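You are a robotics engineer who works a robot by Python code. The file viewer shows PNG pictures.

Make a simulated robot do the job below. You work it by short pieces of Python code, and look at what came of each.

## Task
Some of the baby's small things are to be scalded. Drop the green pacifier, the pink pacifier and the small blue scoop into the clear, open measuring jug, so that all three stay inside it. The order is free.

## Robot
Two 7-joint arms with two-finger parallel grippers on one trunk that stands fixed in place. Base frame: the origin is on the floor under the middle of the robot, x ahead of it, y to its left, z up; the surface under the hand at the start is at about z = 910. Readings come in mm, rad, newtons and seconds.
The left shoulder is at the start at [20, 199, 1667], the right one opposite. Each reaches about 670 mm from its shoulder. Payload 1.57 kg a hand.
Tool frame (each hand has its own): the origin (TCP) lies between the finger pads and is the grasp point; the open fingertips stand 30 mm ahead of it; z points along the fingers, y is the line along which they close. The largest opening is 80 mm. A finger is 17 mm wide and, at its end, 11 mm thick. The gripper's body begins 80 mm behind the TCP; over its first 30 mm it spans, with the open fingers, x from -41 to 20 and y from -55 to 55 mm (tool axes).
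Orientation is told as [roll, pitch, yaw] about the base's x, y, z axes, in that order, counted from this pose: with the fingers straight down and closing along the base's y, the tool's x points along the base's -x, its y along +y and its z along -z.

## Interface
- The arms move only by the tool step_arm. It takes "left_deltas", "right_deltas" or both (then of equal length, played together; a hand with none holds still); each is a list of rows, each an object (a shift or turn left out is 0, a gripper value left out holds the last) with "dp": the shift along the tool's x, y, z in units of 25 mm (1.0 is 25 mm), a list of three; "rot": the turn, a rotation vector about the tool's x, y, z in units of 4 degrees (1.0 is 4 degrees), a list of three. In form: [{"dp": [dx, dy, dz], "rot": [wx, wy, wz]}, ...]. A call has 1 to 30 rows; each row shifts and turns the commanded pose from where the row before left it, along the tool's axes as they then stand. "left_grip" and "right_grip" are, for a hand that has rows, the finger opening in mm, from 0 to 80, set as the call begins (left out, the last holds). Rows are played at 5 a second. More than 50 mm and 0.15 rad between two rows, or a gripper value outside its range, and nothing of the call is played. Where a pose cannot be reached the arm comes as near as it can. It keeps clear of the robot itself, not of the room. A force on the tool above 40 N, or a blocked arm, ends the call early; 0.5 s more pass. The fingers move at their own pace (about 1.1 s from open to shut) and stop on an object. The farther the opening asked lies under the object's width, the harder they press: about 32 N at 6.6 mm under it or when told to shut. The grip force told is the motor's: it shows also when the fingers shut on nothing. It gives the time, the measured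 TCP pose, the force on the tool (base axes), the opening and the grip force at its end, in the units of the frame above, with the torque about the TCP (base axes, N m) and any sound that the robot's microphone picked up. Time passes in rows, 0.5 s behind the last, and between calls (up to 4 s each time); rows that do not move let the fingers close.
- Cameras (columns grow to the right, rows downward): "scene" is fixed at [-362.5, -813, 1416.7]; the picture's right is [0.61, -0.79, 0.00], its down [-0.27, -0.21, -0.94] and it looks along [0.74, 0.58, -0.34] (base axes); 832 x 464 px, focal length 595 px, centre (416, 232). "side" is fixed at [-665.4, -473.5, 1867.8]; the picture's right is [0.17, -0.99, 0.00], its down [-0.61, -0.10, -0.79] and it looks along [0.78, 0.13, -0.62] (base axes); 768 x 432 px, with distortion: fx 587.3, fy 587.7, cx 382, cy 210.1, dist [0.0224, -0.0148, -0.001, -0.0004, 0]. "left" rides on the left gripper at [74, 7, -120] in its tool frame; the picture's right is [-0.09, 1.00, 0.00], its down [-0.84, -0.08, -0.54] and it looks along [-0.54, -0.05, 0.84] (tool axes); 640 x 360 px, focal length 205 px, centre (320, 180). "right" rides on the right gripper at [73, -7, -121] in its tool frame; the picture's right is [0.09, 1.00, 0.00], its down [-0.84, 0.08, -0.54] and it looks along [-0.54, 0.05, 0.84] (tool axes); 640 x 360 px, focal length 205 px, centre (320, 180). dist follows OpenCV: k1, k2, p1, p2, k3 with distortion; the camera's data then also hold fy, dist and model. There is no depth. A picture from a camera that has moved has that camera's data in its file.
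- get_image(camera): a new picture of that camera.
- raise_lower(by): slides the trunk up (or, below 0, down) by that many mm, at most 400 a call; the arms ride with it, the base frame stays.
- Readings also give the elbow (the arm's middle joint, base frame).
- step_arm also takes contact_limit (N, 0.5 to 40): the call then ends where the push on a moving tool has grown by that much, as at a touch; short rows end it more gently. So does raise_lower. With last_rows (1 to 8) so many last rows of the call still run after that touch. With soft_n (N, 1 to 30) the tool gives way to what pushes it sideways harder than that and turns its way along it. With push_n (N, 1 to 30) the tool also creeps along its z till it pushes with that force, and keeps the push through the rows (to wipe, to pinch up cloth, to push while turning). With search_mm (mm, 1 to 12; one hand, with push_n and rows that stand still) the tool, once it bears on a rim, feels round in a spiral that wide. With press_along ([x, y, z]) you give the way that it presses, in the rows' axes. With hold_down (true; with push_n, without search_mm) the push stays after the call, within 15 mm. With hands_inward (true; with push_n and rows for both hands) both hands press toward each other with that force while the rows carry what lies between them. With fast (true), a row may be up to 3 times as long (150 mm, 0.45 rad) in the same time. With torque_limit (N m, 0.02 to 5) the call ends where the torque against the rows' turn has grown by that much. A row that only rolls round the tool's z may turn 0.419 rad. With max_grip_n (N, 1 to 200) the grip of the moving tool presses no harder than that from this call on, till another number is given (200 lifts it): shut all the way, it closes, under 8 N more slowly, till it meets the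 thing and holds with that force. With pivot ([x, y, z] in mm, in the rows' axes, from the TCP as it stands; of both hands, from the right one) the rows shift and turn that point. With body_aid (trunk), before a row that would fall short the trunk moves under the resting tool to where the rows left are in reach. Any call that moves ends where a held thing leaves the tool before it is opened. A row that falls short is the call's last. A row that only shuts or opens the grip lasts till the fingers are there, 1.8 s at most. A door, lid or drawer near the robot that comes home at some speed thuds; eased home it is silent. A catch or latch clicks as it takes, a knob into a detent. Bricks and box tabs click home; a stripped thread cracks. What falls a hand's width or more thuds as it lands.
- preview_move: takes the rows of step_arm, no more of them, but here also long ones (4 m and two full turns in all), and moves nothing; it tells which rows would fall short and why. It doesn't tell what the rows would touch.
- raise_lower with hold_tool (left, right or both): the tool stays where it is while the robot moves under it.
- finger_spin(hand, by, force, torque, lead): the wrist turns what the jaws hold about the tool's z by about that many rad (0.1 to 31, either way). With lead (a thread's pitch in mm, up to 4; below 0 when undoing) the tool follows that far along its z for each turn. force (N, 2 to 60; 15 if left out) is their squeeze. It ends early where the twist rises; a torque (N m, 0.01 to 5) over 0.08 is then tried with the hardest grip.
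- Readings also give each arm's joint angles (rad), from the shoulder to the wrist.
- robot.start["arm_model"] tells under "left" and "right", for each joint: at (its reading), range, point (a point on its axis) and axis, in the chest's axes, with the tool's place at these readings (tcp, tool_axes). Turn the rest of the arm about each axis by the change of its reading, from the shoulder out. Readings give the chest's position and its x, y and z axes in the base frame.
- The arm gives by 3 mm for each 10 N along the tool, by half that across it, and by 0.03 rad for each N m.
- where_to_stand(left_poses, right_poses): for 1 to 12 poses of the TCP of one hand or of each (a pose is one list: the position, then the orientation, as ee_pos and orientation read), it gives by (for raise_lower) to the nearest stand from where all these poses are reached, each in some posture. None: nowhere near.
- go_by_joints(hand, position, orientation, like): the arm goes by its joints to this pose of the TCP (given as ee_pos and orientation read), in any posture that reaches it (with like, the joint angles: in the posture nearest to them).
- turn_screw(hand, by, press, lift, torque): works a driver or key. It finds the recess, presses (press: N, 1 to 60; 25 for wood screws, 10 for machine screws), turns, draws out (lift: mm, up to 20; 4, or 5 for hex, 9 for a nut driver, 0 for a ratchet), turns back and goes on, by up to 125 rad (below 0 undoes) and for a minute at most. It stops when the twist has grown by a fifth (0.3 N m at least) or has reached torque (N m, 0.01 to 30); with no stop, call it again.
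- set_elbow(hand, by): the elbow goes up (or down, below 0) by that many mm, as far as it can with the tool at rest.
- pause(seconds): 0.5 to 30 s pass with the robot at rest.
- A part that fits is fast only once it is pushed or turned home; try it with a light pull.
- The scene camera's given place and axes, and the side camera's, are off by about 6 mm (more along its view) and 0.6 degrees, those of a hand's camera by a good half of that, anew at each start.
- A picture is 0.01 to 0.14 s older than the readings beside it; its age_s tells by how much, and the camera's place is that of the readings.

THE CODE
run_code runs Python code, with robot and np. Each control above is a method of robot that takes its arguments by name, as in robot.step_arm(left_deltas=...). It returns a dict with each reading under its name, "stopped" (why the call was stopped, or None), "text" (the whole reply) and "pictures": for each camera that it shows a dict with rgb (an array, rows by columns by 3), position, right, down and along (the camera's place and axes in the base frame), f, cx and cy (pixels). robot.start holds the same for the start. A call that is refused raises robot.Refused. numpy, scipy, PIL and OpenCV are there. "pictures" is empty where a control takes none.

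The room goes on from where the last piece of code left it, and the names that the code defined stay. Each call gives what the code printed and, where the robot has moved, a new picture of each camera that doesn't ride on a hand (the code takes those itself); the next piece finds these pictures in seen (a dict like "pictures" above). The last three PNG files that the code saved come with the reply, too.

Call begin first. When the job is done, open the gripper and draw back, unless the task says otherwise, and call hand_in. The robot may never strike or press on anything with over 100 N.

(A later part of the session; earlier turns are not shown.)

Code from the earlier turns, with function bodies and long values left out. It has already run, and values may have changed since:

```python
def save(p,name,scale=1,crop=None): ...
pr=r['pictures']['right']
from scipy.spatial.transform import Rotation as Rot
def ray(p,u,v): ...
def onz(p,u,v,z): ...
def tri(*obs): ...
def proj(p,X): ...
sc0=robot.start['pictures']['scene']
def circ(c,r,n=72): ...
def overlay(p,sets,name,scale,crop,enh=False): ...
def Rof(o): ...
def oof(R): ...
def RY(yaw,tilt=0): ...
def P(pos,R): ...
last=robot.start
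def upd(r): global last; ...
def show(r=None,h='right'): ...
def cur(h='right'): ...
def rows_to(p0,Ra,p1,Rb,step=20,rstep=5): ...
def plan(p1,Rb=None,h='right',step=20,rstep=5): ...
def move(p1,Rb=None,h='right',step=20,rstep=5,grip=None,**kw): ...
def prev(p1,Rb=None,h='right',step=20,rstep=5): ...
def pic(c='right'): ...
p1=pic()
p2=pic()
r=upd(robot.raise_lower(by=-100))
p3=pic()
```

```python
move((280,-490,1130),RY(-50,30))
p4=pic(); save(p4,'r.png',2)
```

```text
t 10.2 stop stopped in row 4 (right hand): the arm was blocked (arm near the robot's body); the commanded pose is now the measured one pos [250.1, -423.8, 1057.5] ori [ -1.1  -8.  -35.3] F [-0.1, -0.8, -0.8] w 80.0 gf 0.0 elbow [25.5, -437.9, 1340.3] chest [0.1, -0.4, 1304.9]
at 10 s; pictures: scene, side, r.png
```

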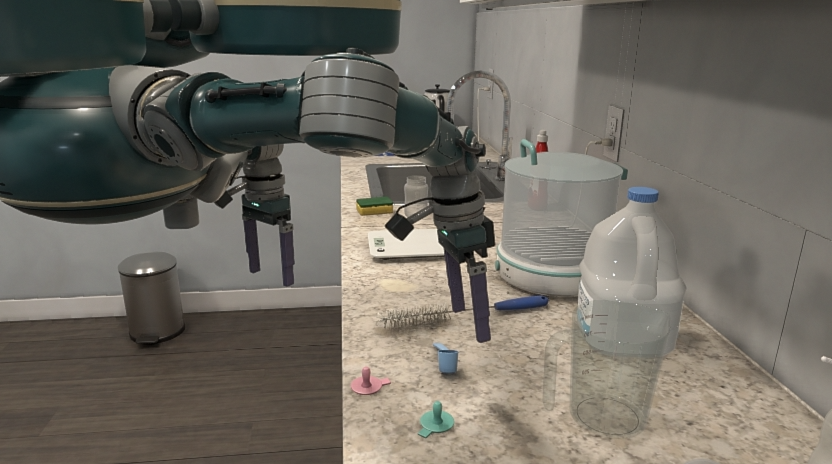

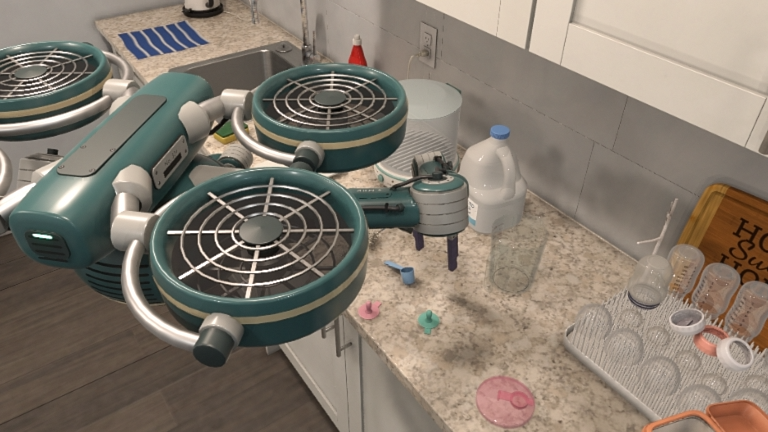

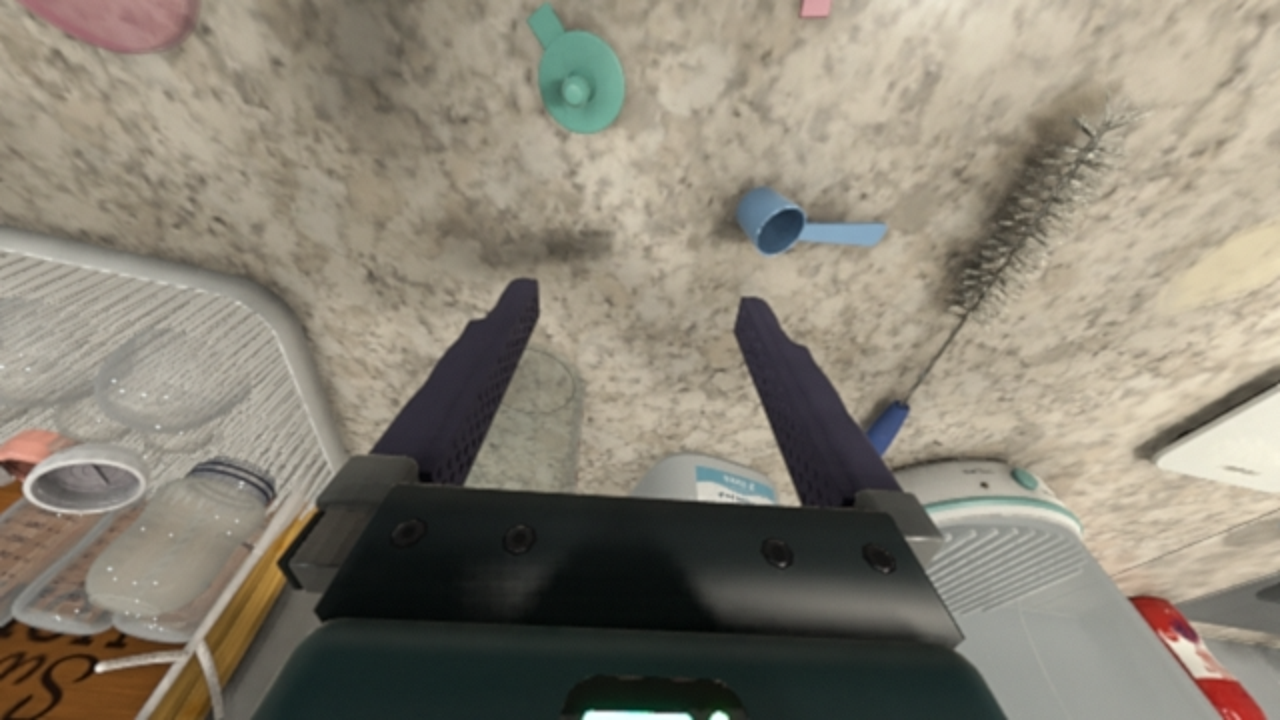

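```python
r=upd(robot.set_elbow(hand='right',by=-110)); print(r['text'])
prev((280,-490,1130),RY(-50,30))
```

```text
time_s: 13.5
left_ee_pos: [241.1, -22.4, 1018.4]
left_orientation: [0.0, 0.0, -0.001]
left_contact_force: [1.1, 0.5, -0.1]
left_torque: [0.0, 0.02, 0.0]
left_gripper_width: 80.2
left_gripper_force: 0.0
left_joint angles: [0.895, 0.059, -1.248, 1.838, 0.942, -1.95, 1.539]
left_elbow: [213.8, 190.3, 1163.1]
right_ee_pos: [250.0, -423.7, 1057.1]
right_orientation: [-0.019, -0.139, -0.616]
right_contact_force: [0.0, 0.6, 0.3]
right_torque: [0.03, 0.03, 0.01]
right_gripper_width: 80.0
right_gripper_force: 0.1
right_joint angles: [2.574, 1.859, -2.546, 1.986, 1.232, -1.599, 0.855]
right_elbow: [8.1, -431.4, 1250.5]
trunk travel left (down, up): [-680.0, 560.0]
chest position: [0.1, -0.3, 1305.0]
chest axes: [[1.0, 0.0, 0.0], [0.0, 1.0, 0.0], [0.0, 0.0, 1.0]]
stops so far: 1
every row is in reach
at 13 s; pictures: scene, side
```

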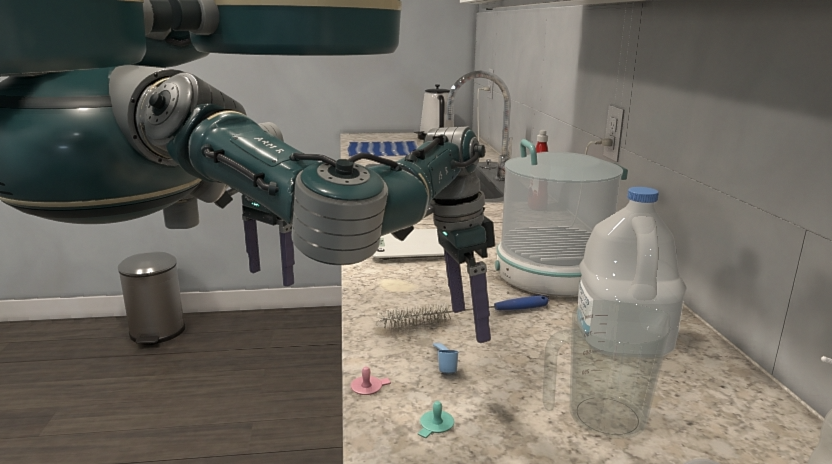

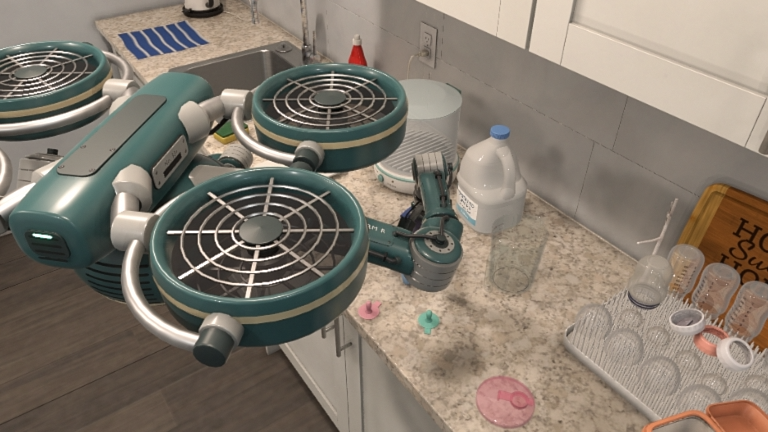

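```python
move((285,-510,1120),RY(-50,30),step=10,rstep=2.5); print(last['right_joint angles'])
p4=pic(); save(p4,'r.png',2)
```

```text
t 16.3 stop None pos [285.0, -510.1, 1121.2] ori [  0.1 -30.  -50. ] F [0.7, 0.5, 0.1] w 80.0 gf 0.0 elbow [-3.8, -433.8, 1263.5] chest [0.1, -0.3, 1305.4]
[2.306, 1.838, -2.161, 1.934, 1.007, -1.466, 0.998]
at 16 s; pictures: scene, side, r.png
```

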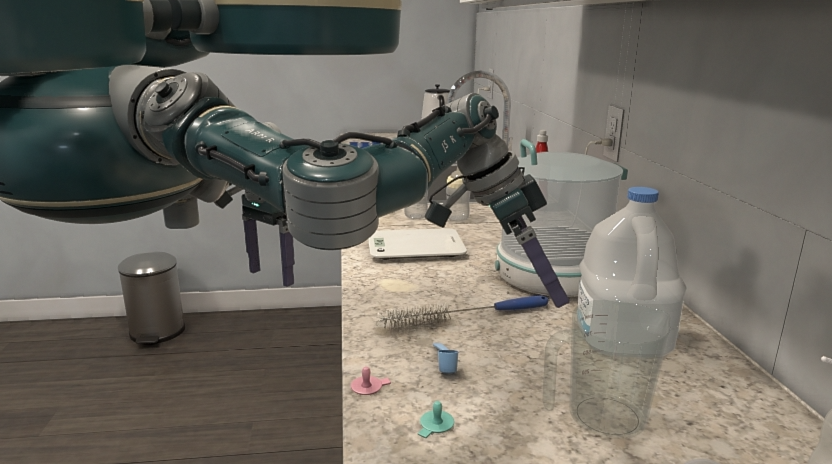

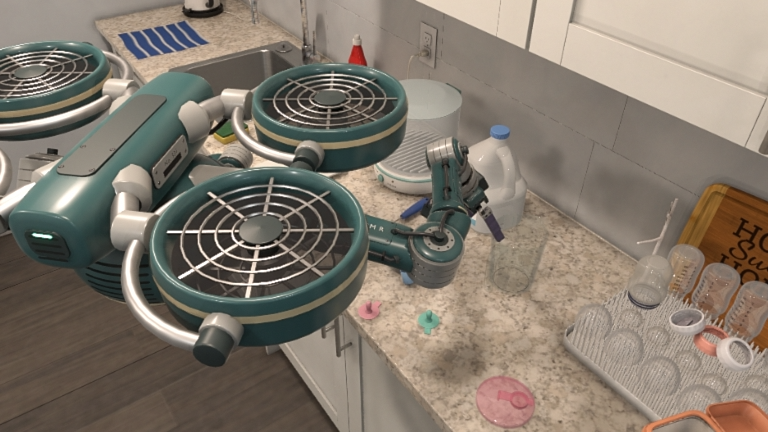

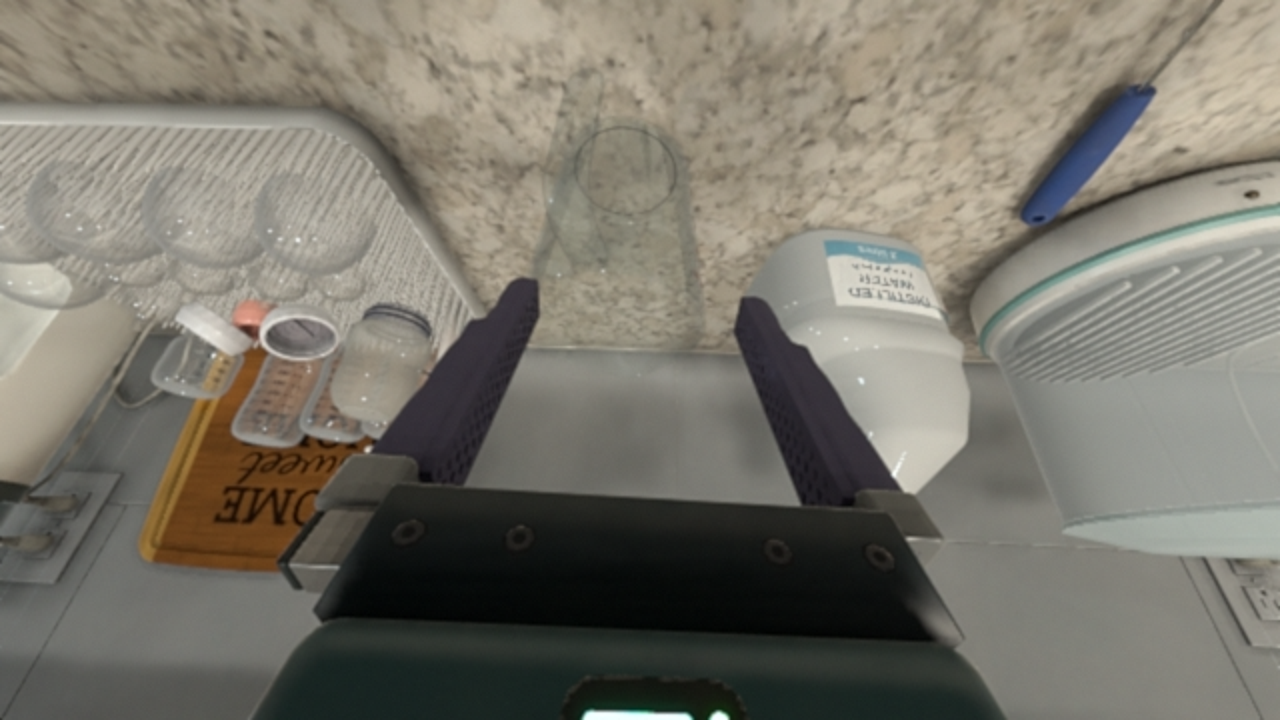

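```python
move((340,-600,1120),RY(-50,30),step=10,rstep=2.5); print(last['right_joint angles'])
p5=pic()
print(onz(p4,312.7,85,906), tri((p4,312.7,85),(p1,198.5,134),(pr,233.3,109.7)))
sets=[(circ((341,-603,906),40,36),(255,0,0)),(circ((341,-603,1052),57,36),(0,0,255))]
overlay(p5,sets,'r.png',4,(200,0,440,220))
overlay(p4,sets,'r2.png',4,(200,0,440,220))
overlay(sc0,sets,'s.png',5,(520,270,700,450))
```

```text
t 19.0 stop None pos [339.7, -599.2, 1118.5] ori [  0.1 -29.8 -50. ] F [0.2, 0.0, 0.1] w 80.0 gf 0.1 elbow [70.7, -434.7, 1314.3] chest [0.1, -0.3, 1305.4]
[2.162, 1.457, -2.278, 1.208, 1.346, -1.063, 0.696]
[ 336.97786482 -592.35913275  906.        ] (array([ 343.1, -602.9,  891. ]), [1.7, 0.9, 0.8])
at 19 s; pictures: scene, side, r.png, r2.png, s.png
```

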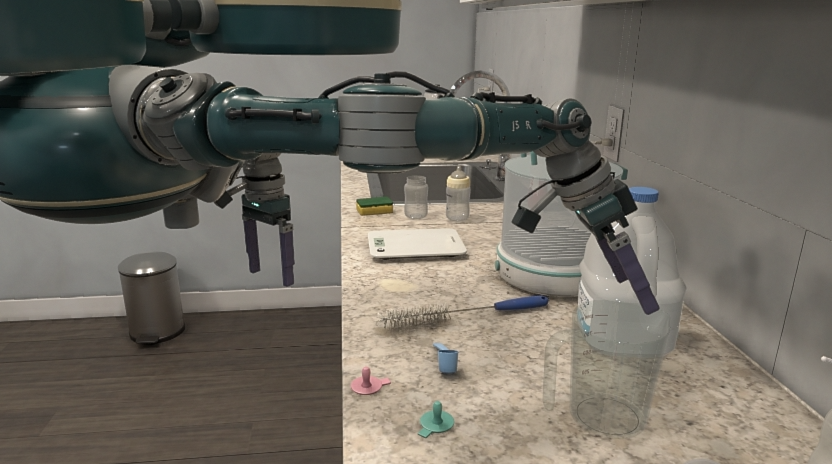

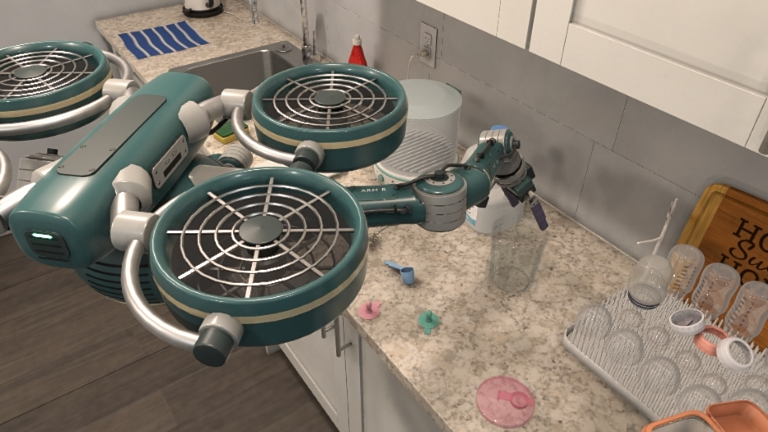

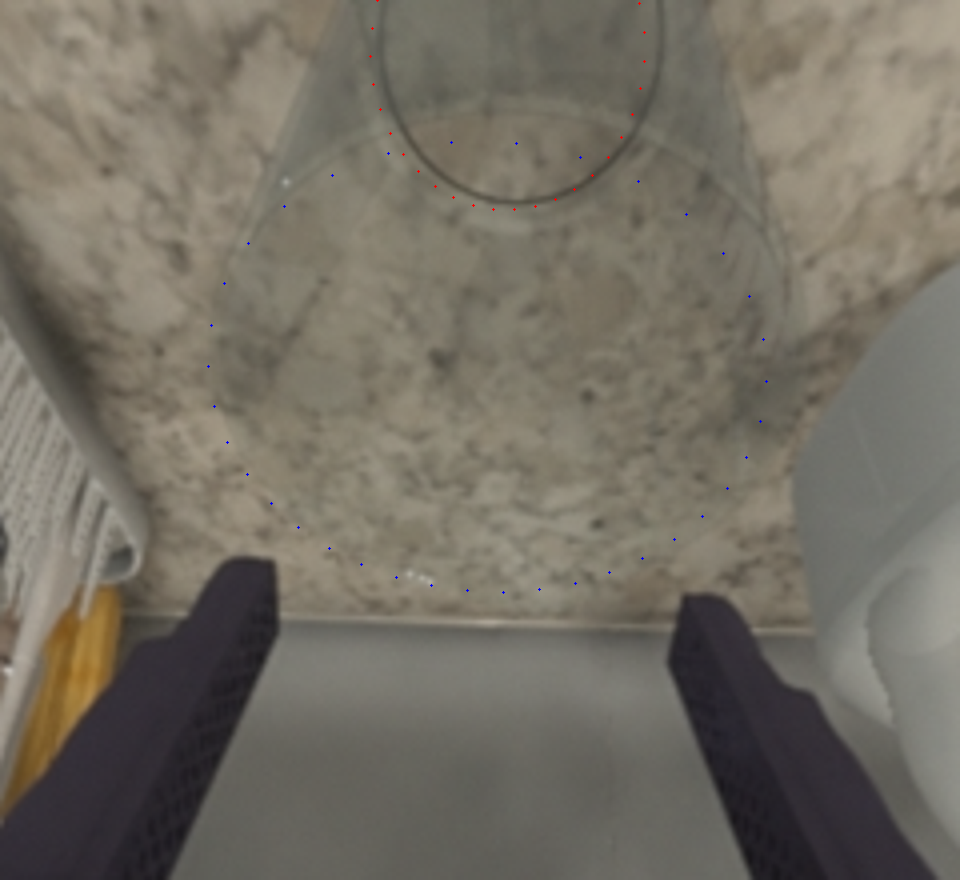

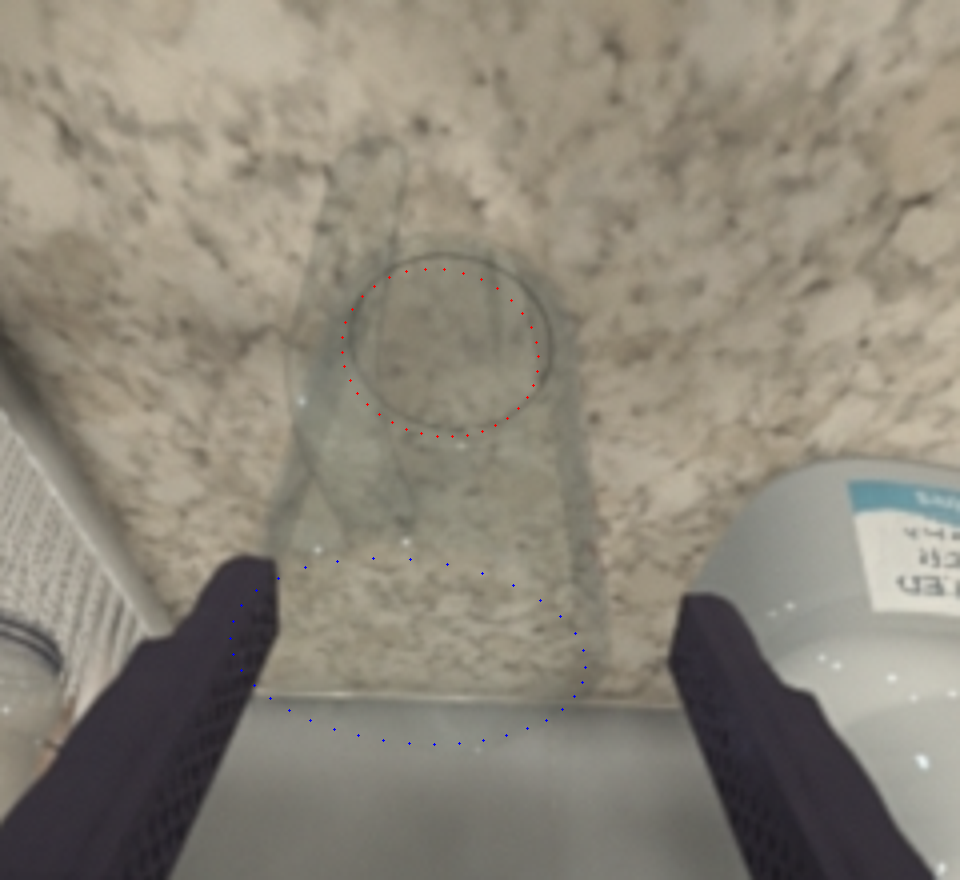

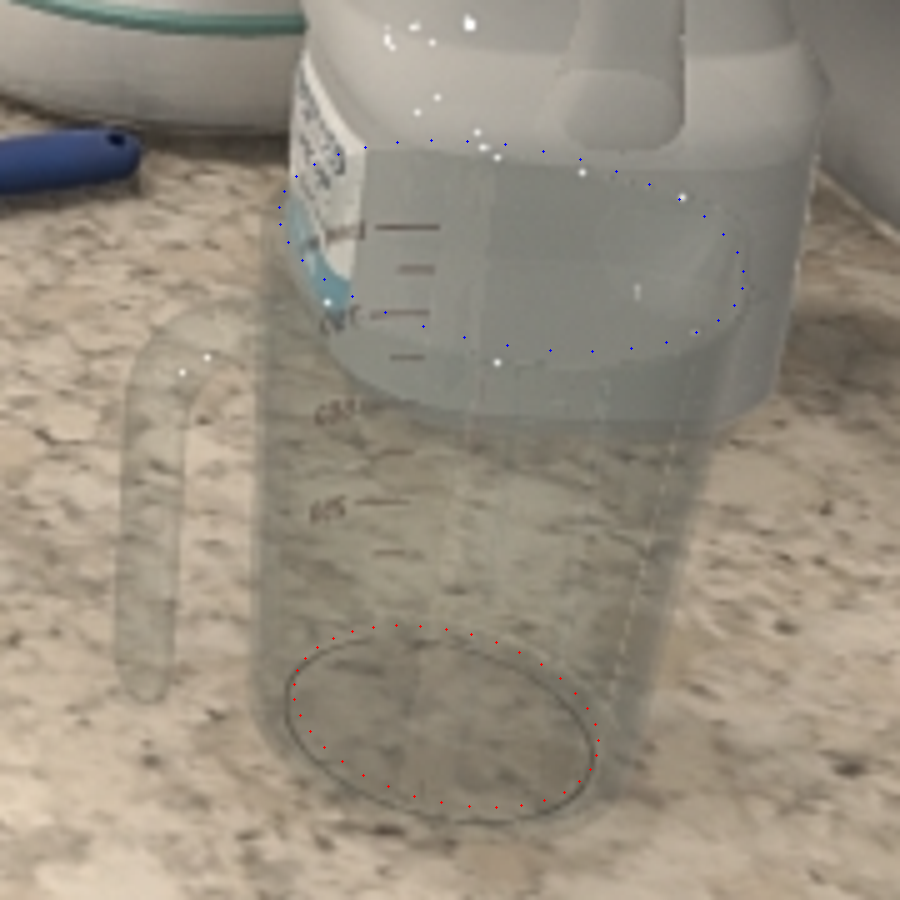

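```python
move((285,-510,1110),RY(-50,30),step=15,rstep=3)
prev((190,-430,1000),RY(-45,0),step=10,rstep=2.5)
r=move((190,-430,1000),RY(-45,0),step=10,rstep=2.5,grip=40); print(last['right_joint angles'])
p6=pic(); save(p6,'r.png',2)
```

```text
t 20.8 stop None pos [285.9, -510.7, 1109.6] ori [  0.  -30.3 -50. ] F [0.9, 0.1, 0.2] w 80.0 gf 0.1 elbow [-4.5, -435.3, 1276.2] chest [0.2, 0.2, 1308.5]
every row is in reach
t 24.9 stop None pos [190.6, -431.3, 999.5] ori [ -0.1   0.2 -45.1] F [1.0, -0.1, 0.4] w 39.9 gf 0.0 elbow [-24.3, -430.1, 1277.8] chest [1.1, -0.1, 1303.6]
[1.861, 1.862, -2.178, 1.944, 1.37, -1.299, 0.922]
at 25 s; pictures: scene, side, r.png
```

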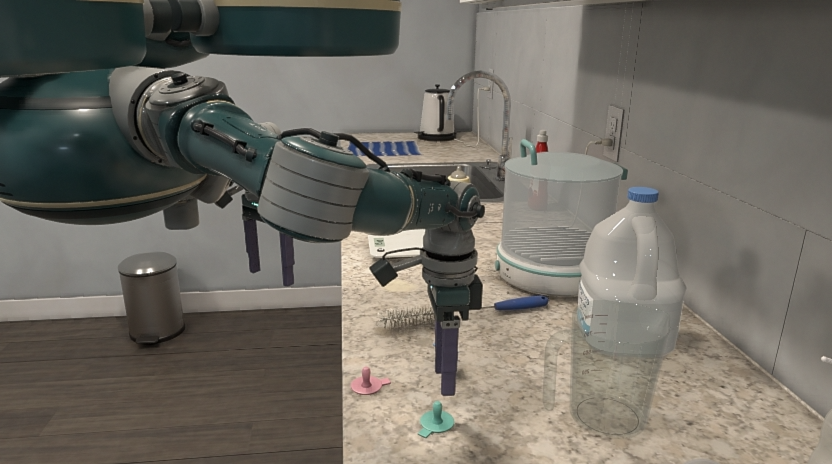

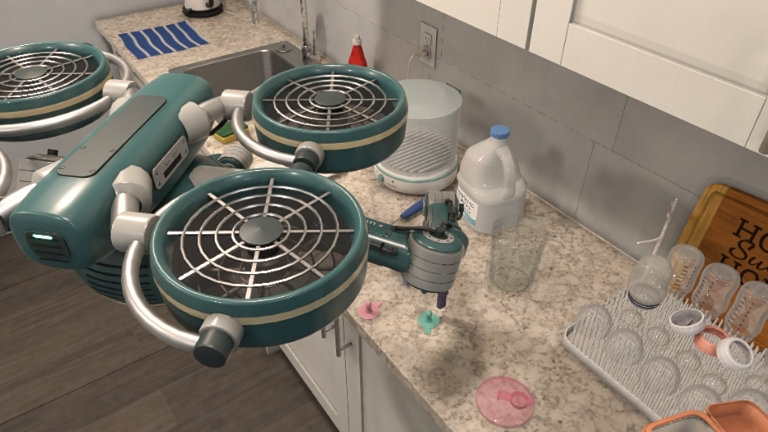

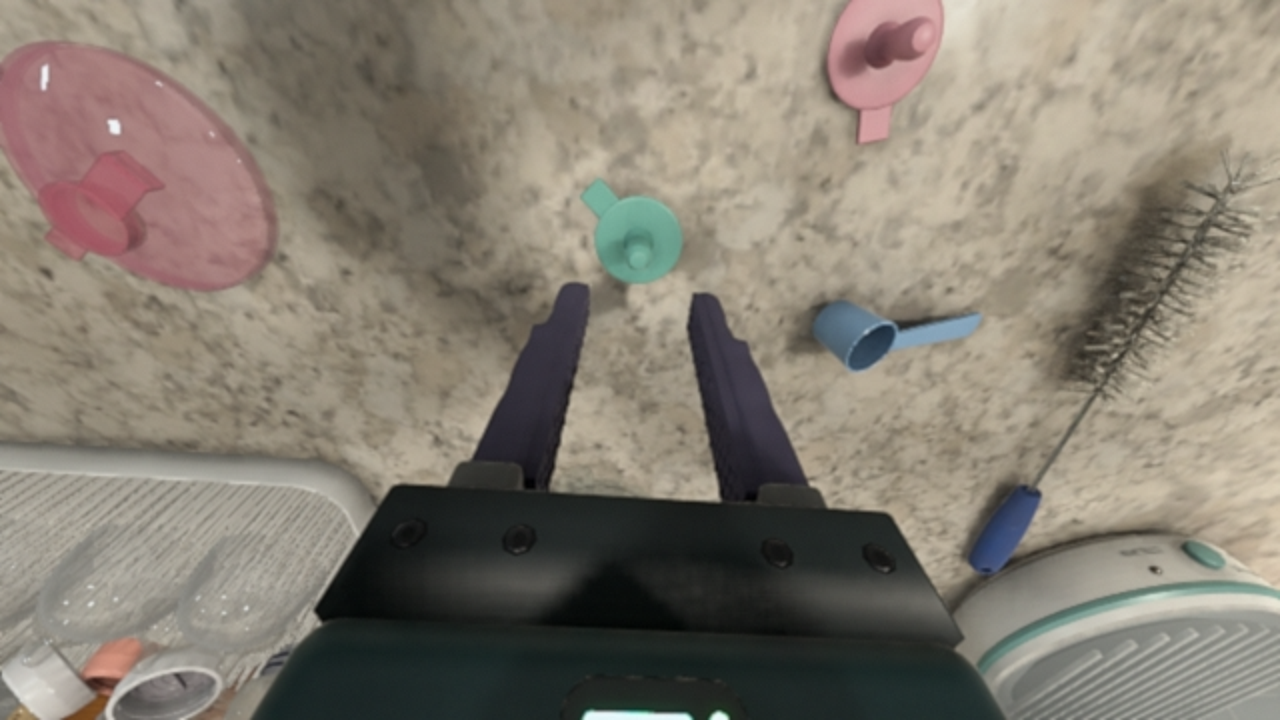

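```python
print('green tip',tri((p6,319,128),(p3,271.5,86.5),(sc0,437.3,403)))
print('green tip',tri((p6,319,128),(p3,271.5,86.5)))
print('green disc',tri((p6,319.3,120),(p3,275.7,82.5),(p2,287.7,73)))
print('green disc',onz(p6,319.3,120,904))
print('pink tip',tri((p6,459,18.5),(p3,405,19),(p2,375.5,29.5),(p1,374,59.5)))
p0,Ra=cur()
pts=[p0+Ra@np.array([x,y,30]) for x in(-8.5,0,8.5) for y in(-20,20)]
overlay(p6,[(pts,(255,0,0))],'r.png',6,(250,80,390,190))
save(seen['scene'],'s.png',6,(400,340,500,450))
print([proj(seen['scene'],x).round(1) for x in pts])
```

```text
green tip (array([ 182.2, -424.4,  932.4]), [0.6, 1.4, 2.0])
green tip (array([ 181.2, -423.4,  933.7]), [0.3, 0.3])
green disc (array([ 181.3, -423.7,  908.2]), [0.3, 0.7, 0.7])
green disc [ 182.40304425 -424.22105888  904.        ]
pink tip (array([ 183.3, -297.2,  941.3]), [1.3, 1.1, 1.4, 0.8])
[array([453.3, 386.9]), array([447.9, 369.7]), array([446.8, 387.3]), array([441.7, 370.1]), array([440.2, 387.8]), array([435.4, 370.6])]
at 25 s; pictures: r.png, s.png
```

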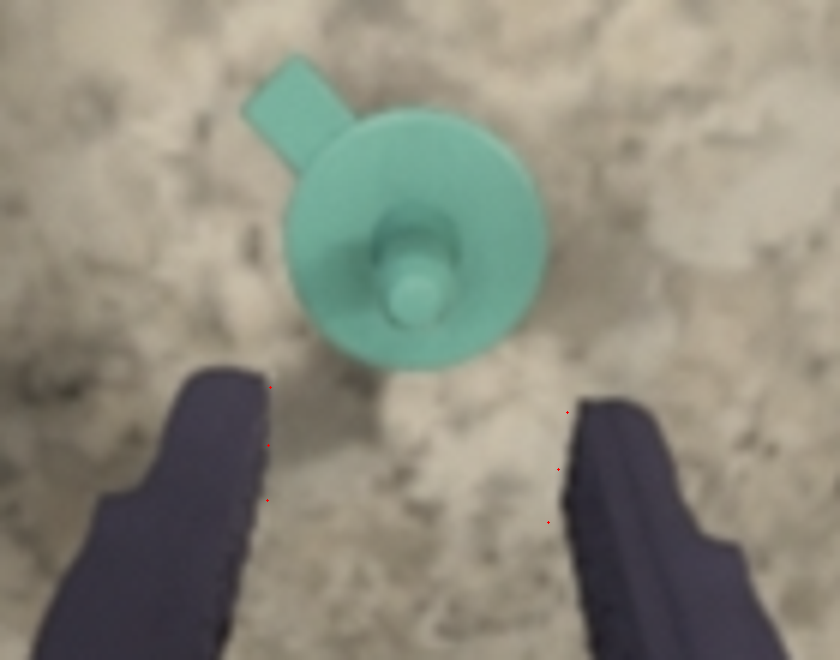

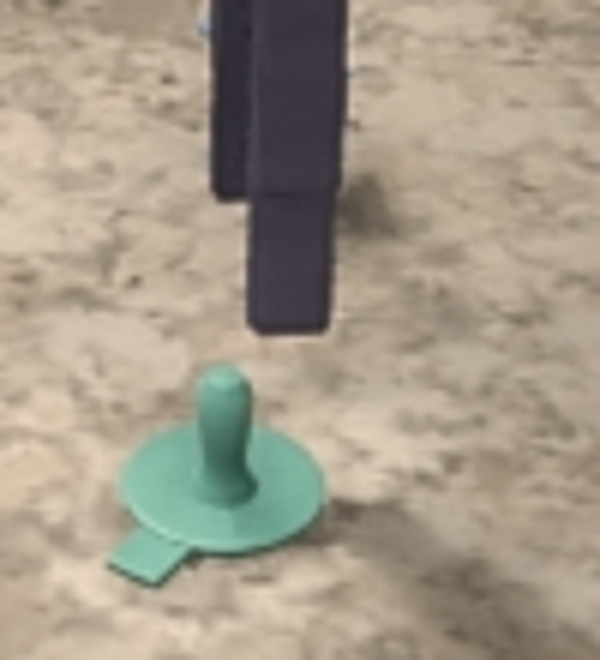

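```python
move((183,-424.5,985),RY(-45,0),step=8)
move((183,-424.5,956),RY(-45,0),step=6,contact_limit=4)
p7=pic(); save(p7,'r.png',6,(250,80,390,190))
s=pic('scene'); save(s,'s.png',6,(390,340,490,450))
```

```text
t 25.8 stop None pos [183.1, -424.4, 986.4] ori [ -0.1   0.2 -45.1] F [-1.0, 0.0, 0.8] w 39.9 gf 0.0 elbow [-22.7, -433.1, 1281.1] chest [-0.0, 0.4, 1307.8]
t 27.4 stop None pos [181.0, -424.6, 955.0] ori [ -0.1  -0.3 -45. ] F [0.0, 0.3, -0.5] w 39.9 gf 0.1 elbow [-3.4, -438.1, 1286.3] chest [-0.0, 0.4, 1308.1]
at 27 s; pictures: scene, side, r.png, s.png
```

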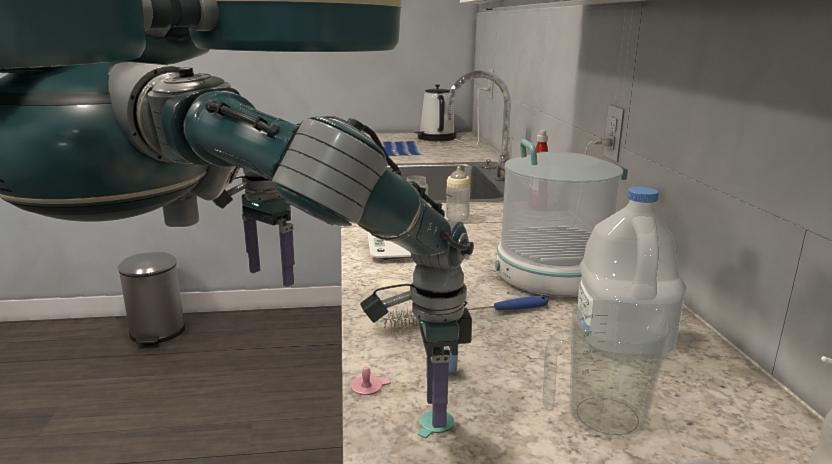

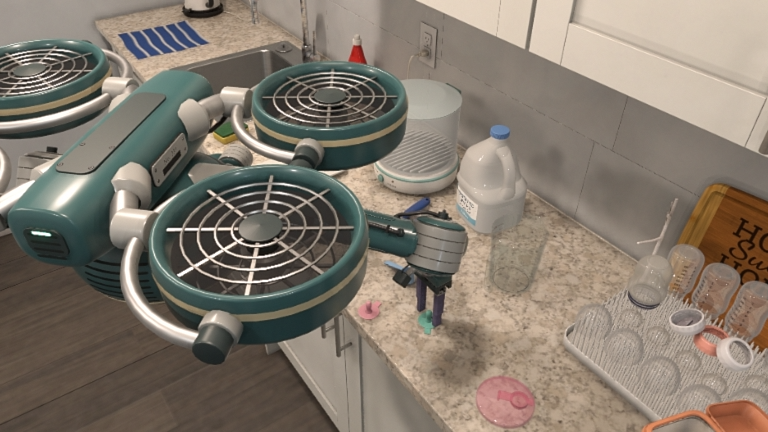

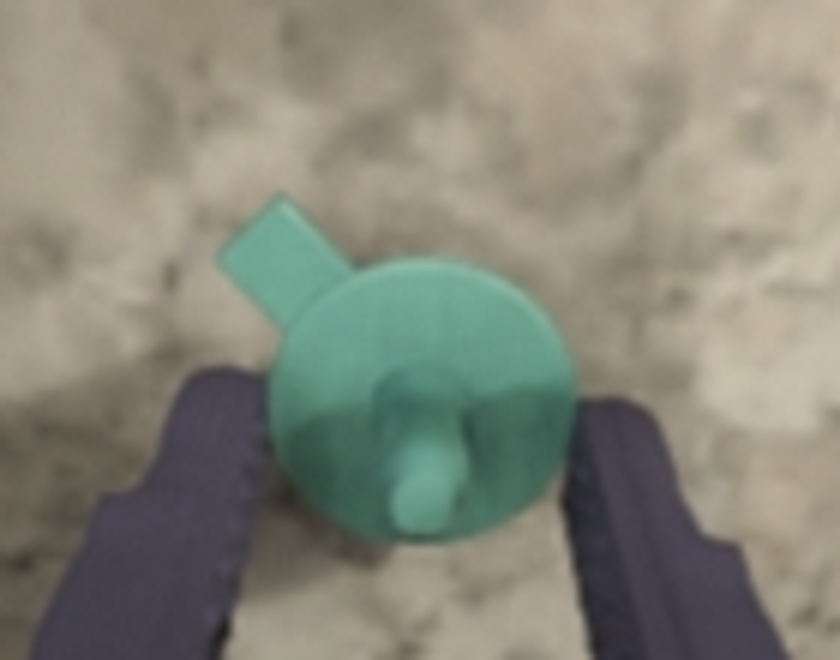

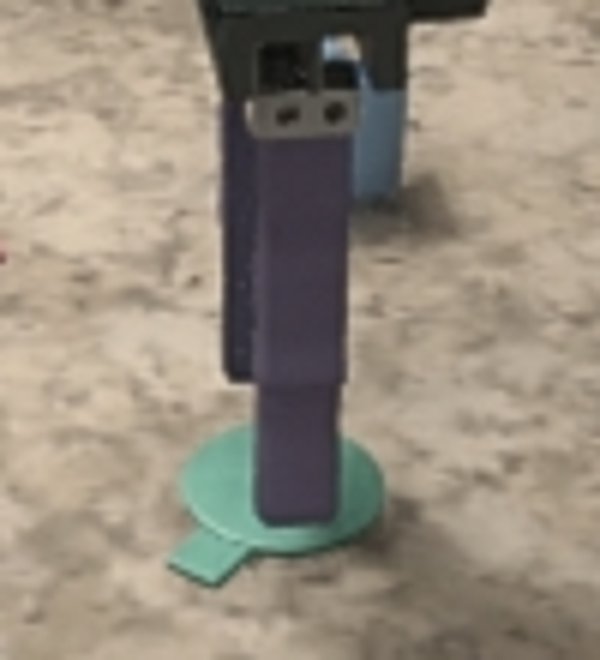

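```python
def hold(n=3,h='right',grip=None,**kw):
    a={h+'_deltas':[{'dp':[0,0,0]}]*n}
    if grip is not None: a[h+'_grip']=grip
    r=upd(robot.step_arm(**a,**kw)); show(r,h); return r
move((182,-424.7,945),RY(-45,0),step=3,contact_limit=3)
hold(8,grip=0,max_grip_n=12)
p8=pic(); save(p8,'r.png',6,(250,80,390,190))
p0,_=cur()
move(p0+[0,0,45],step=8)
p9=pic(); save(p9,'r2.png',6,(250,80,390,190))
s=pic('scene'); save(s,'s.png',6,(390,340,490,450))
```

```text
t 28.7 stop None pos [183.3, -423.0, 946.9] ori [ -0.1   0.2 -44.4] F [-0.2, 0.3, 0.6] w 39.9 gf 0.0 elbow [7.3, -437.4, 1295.9] chest [-0.2, -1.4, 1310.6]
t 32.7 stop None pos [183.5, -423.0, 946.8] ori [ -0.1   0.2 -44.4] F [0.3, 0.4, -0.1] w 11.5 gf 11.6 elbow [7.3, -437.4, 1295.9] chest [-0.2, -1.4, 1310.6]
t 34.3 stop None pos [183.0, -423.5, 990.8] ori [  0.1   0.2 -44.4] F [-0.1, 0.1, 0.2] w 11.5 gf 11.3 elbow [-18.4, -434.4, 1292.0] chest [-0.2, -1.4, 1310.6]
at 34 s; pictures: scene, side, r.png, r2.png, s.png
```

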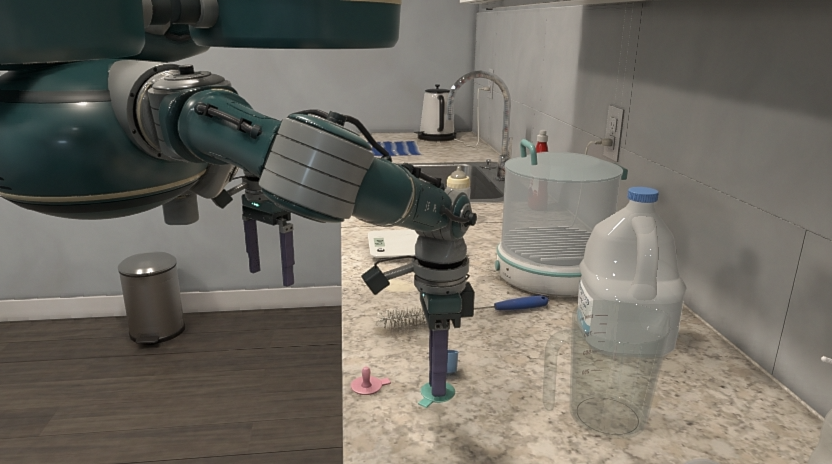

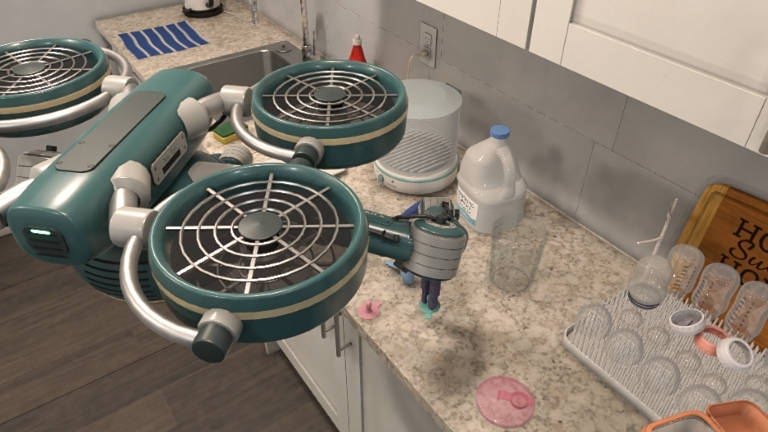

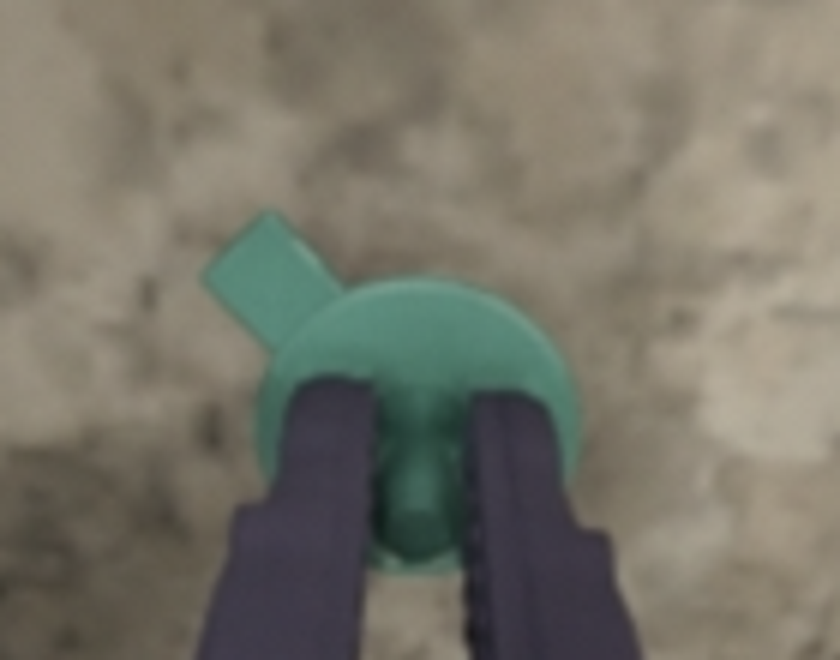

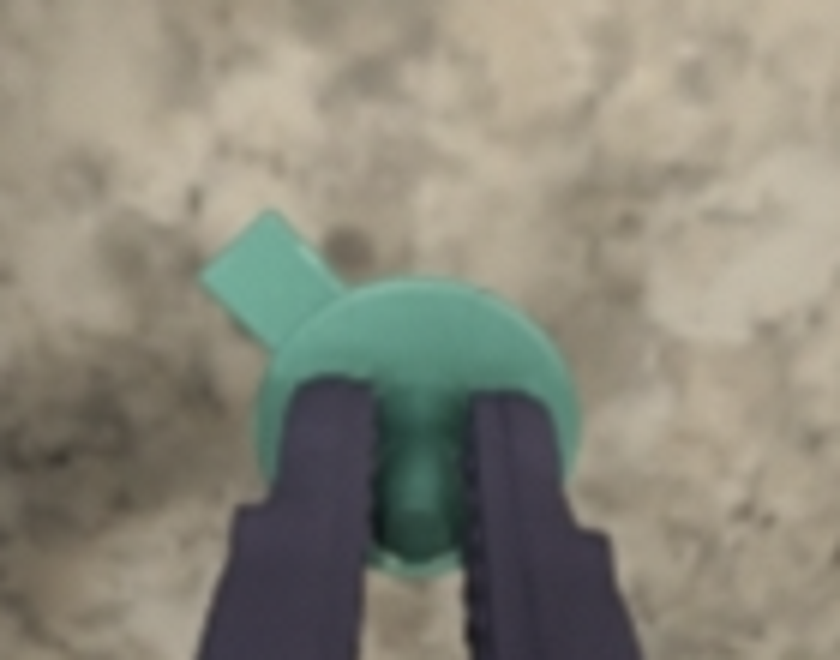

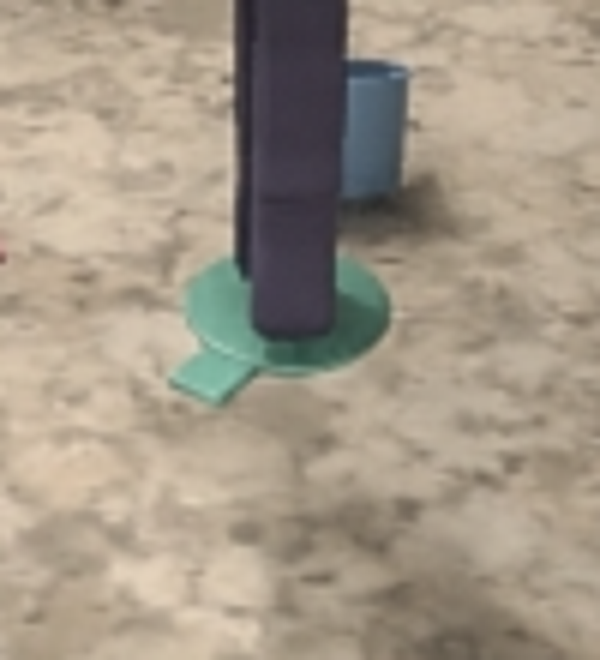

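```python
def ok(r):
    assert r['stopped'] is None, r['stopped']
    return r
ok(move((275,-500,1125),RY(-50,30),step=10,rstep=2))
ok(move((331,-587,1125),RY(-50,30),step=10,rstep=2))
pa=pic()
sets=[(circ((341,-599,1050),57,36),(0,0,255))]
overlay(pa,sets,'r.png',4,(200,0,440,220))
s=pic('scene'); save(s,'s.png',4,(520,230,720,450))
```

```text
t 38.5 stop None pos [273.8, -500.6, 1125.9] ori [  0.2 -30.4 -50.1] F [0.4, 0.1, 0.0] w 11.5 gf 11.5 elbow [-16.7, -438.7, 1300.4] chest [-0.2, -1.4, 1310.6]
t 41.0 stop None pos [329.3, -587.5, 1126.0] ori [  0.3 -30.2 -50.2] F [0.3, -0.5, -0.2] w 11.5 gf 11.8 elbow [51.7, -434.6, 1313.7] chest [-0.2, -1.4, 1310.6]
at 41 s; pictures: scene, side, r.png, s.png
```

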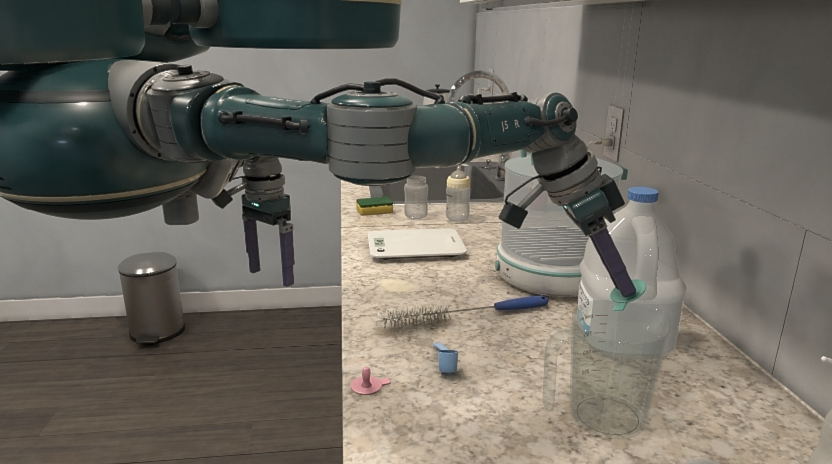

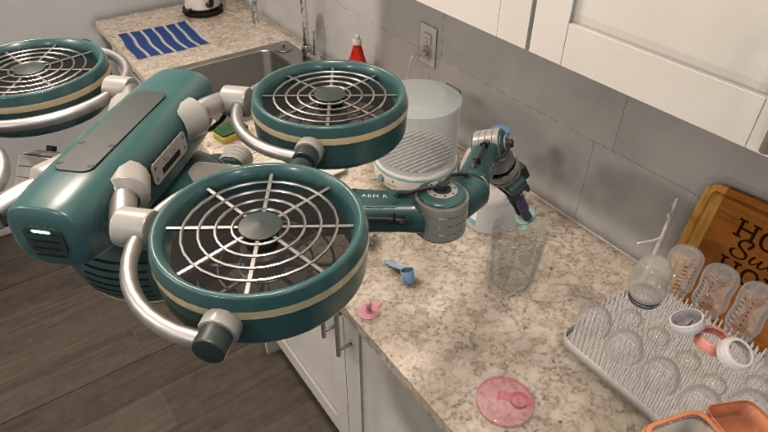

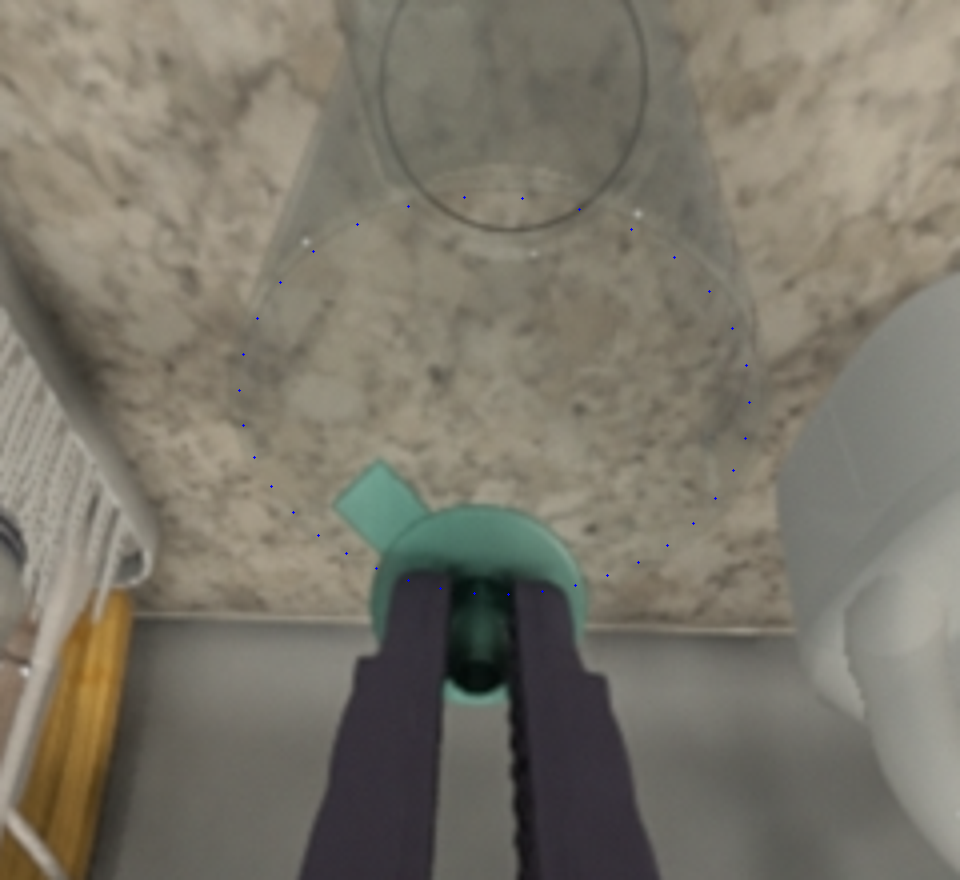

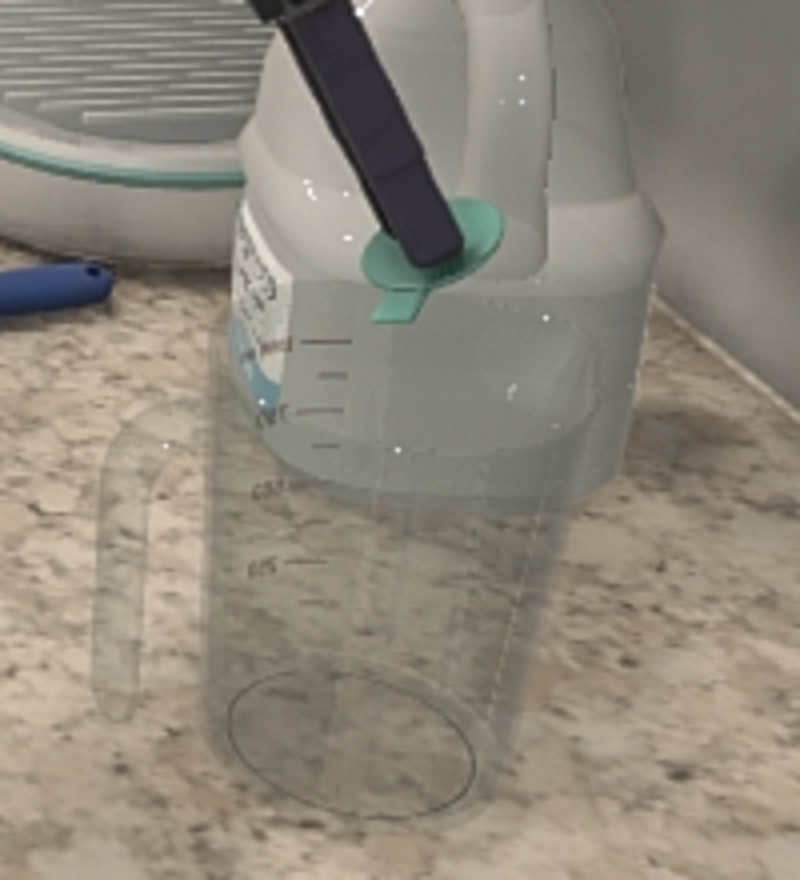

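```python
ok(move((332,-587,1040),RY(-50,30),step=6,contact_limit=3))
pa=pic(); save(pa,'r.png',2)
s=pic('scene'); save(s,'s.png',4,(480,220,720,450))
```

```text
t 44.9 stop None pos [334.8, -587.0, 1039.1] ori [  0.1 -29.9 -50.2] F [0.5, -0.9, -0.2] w 11.5 gf 11.6 elbow [72.1, -434.7, 1299.2] chest [-0.2, -1.4, 1310.6]
at 45 s; pictures: scene, side, r.png, s.png
```

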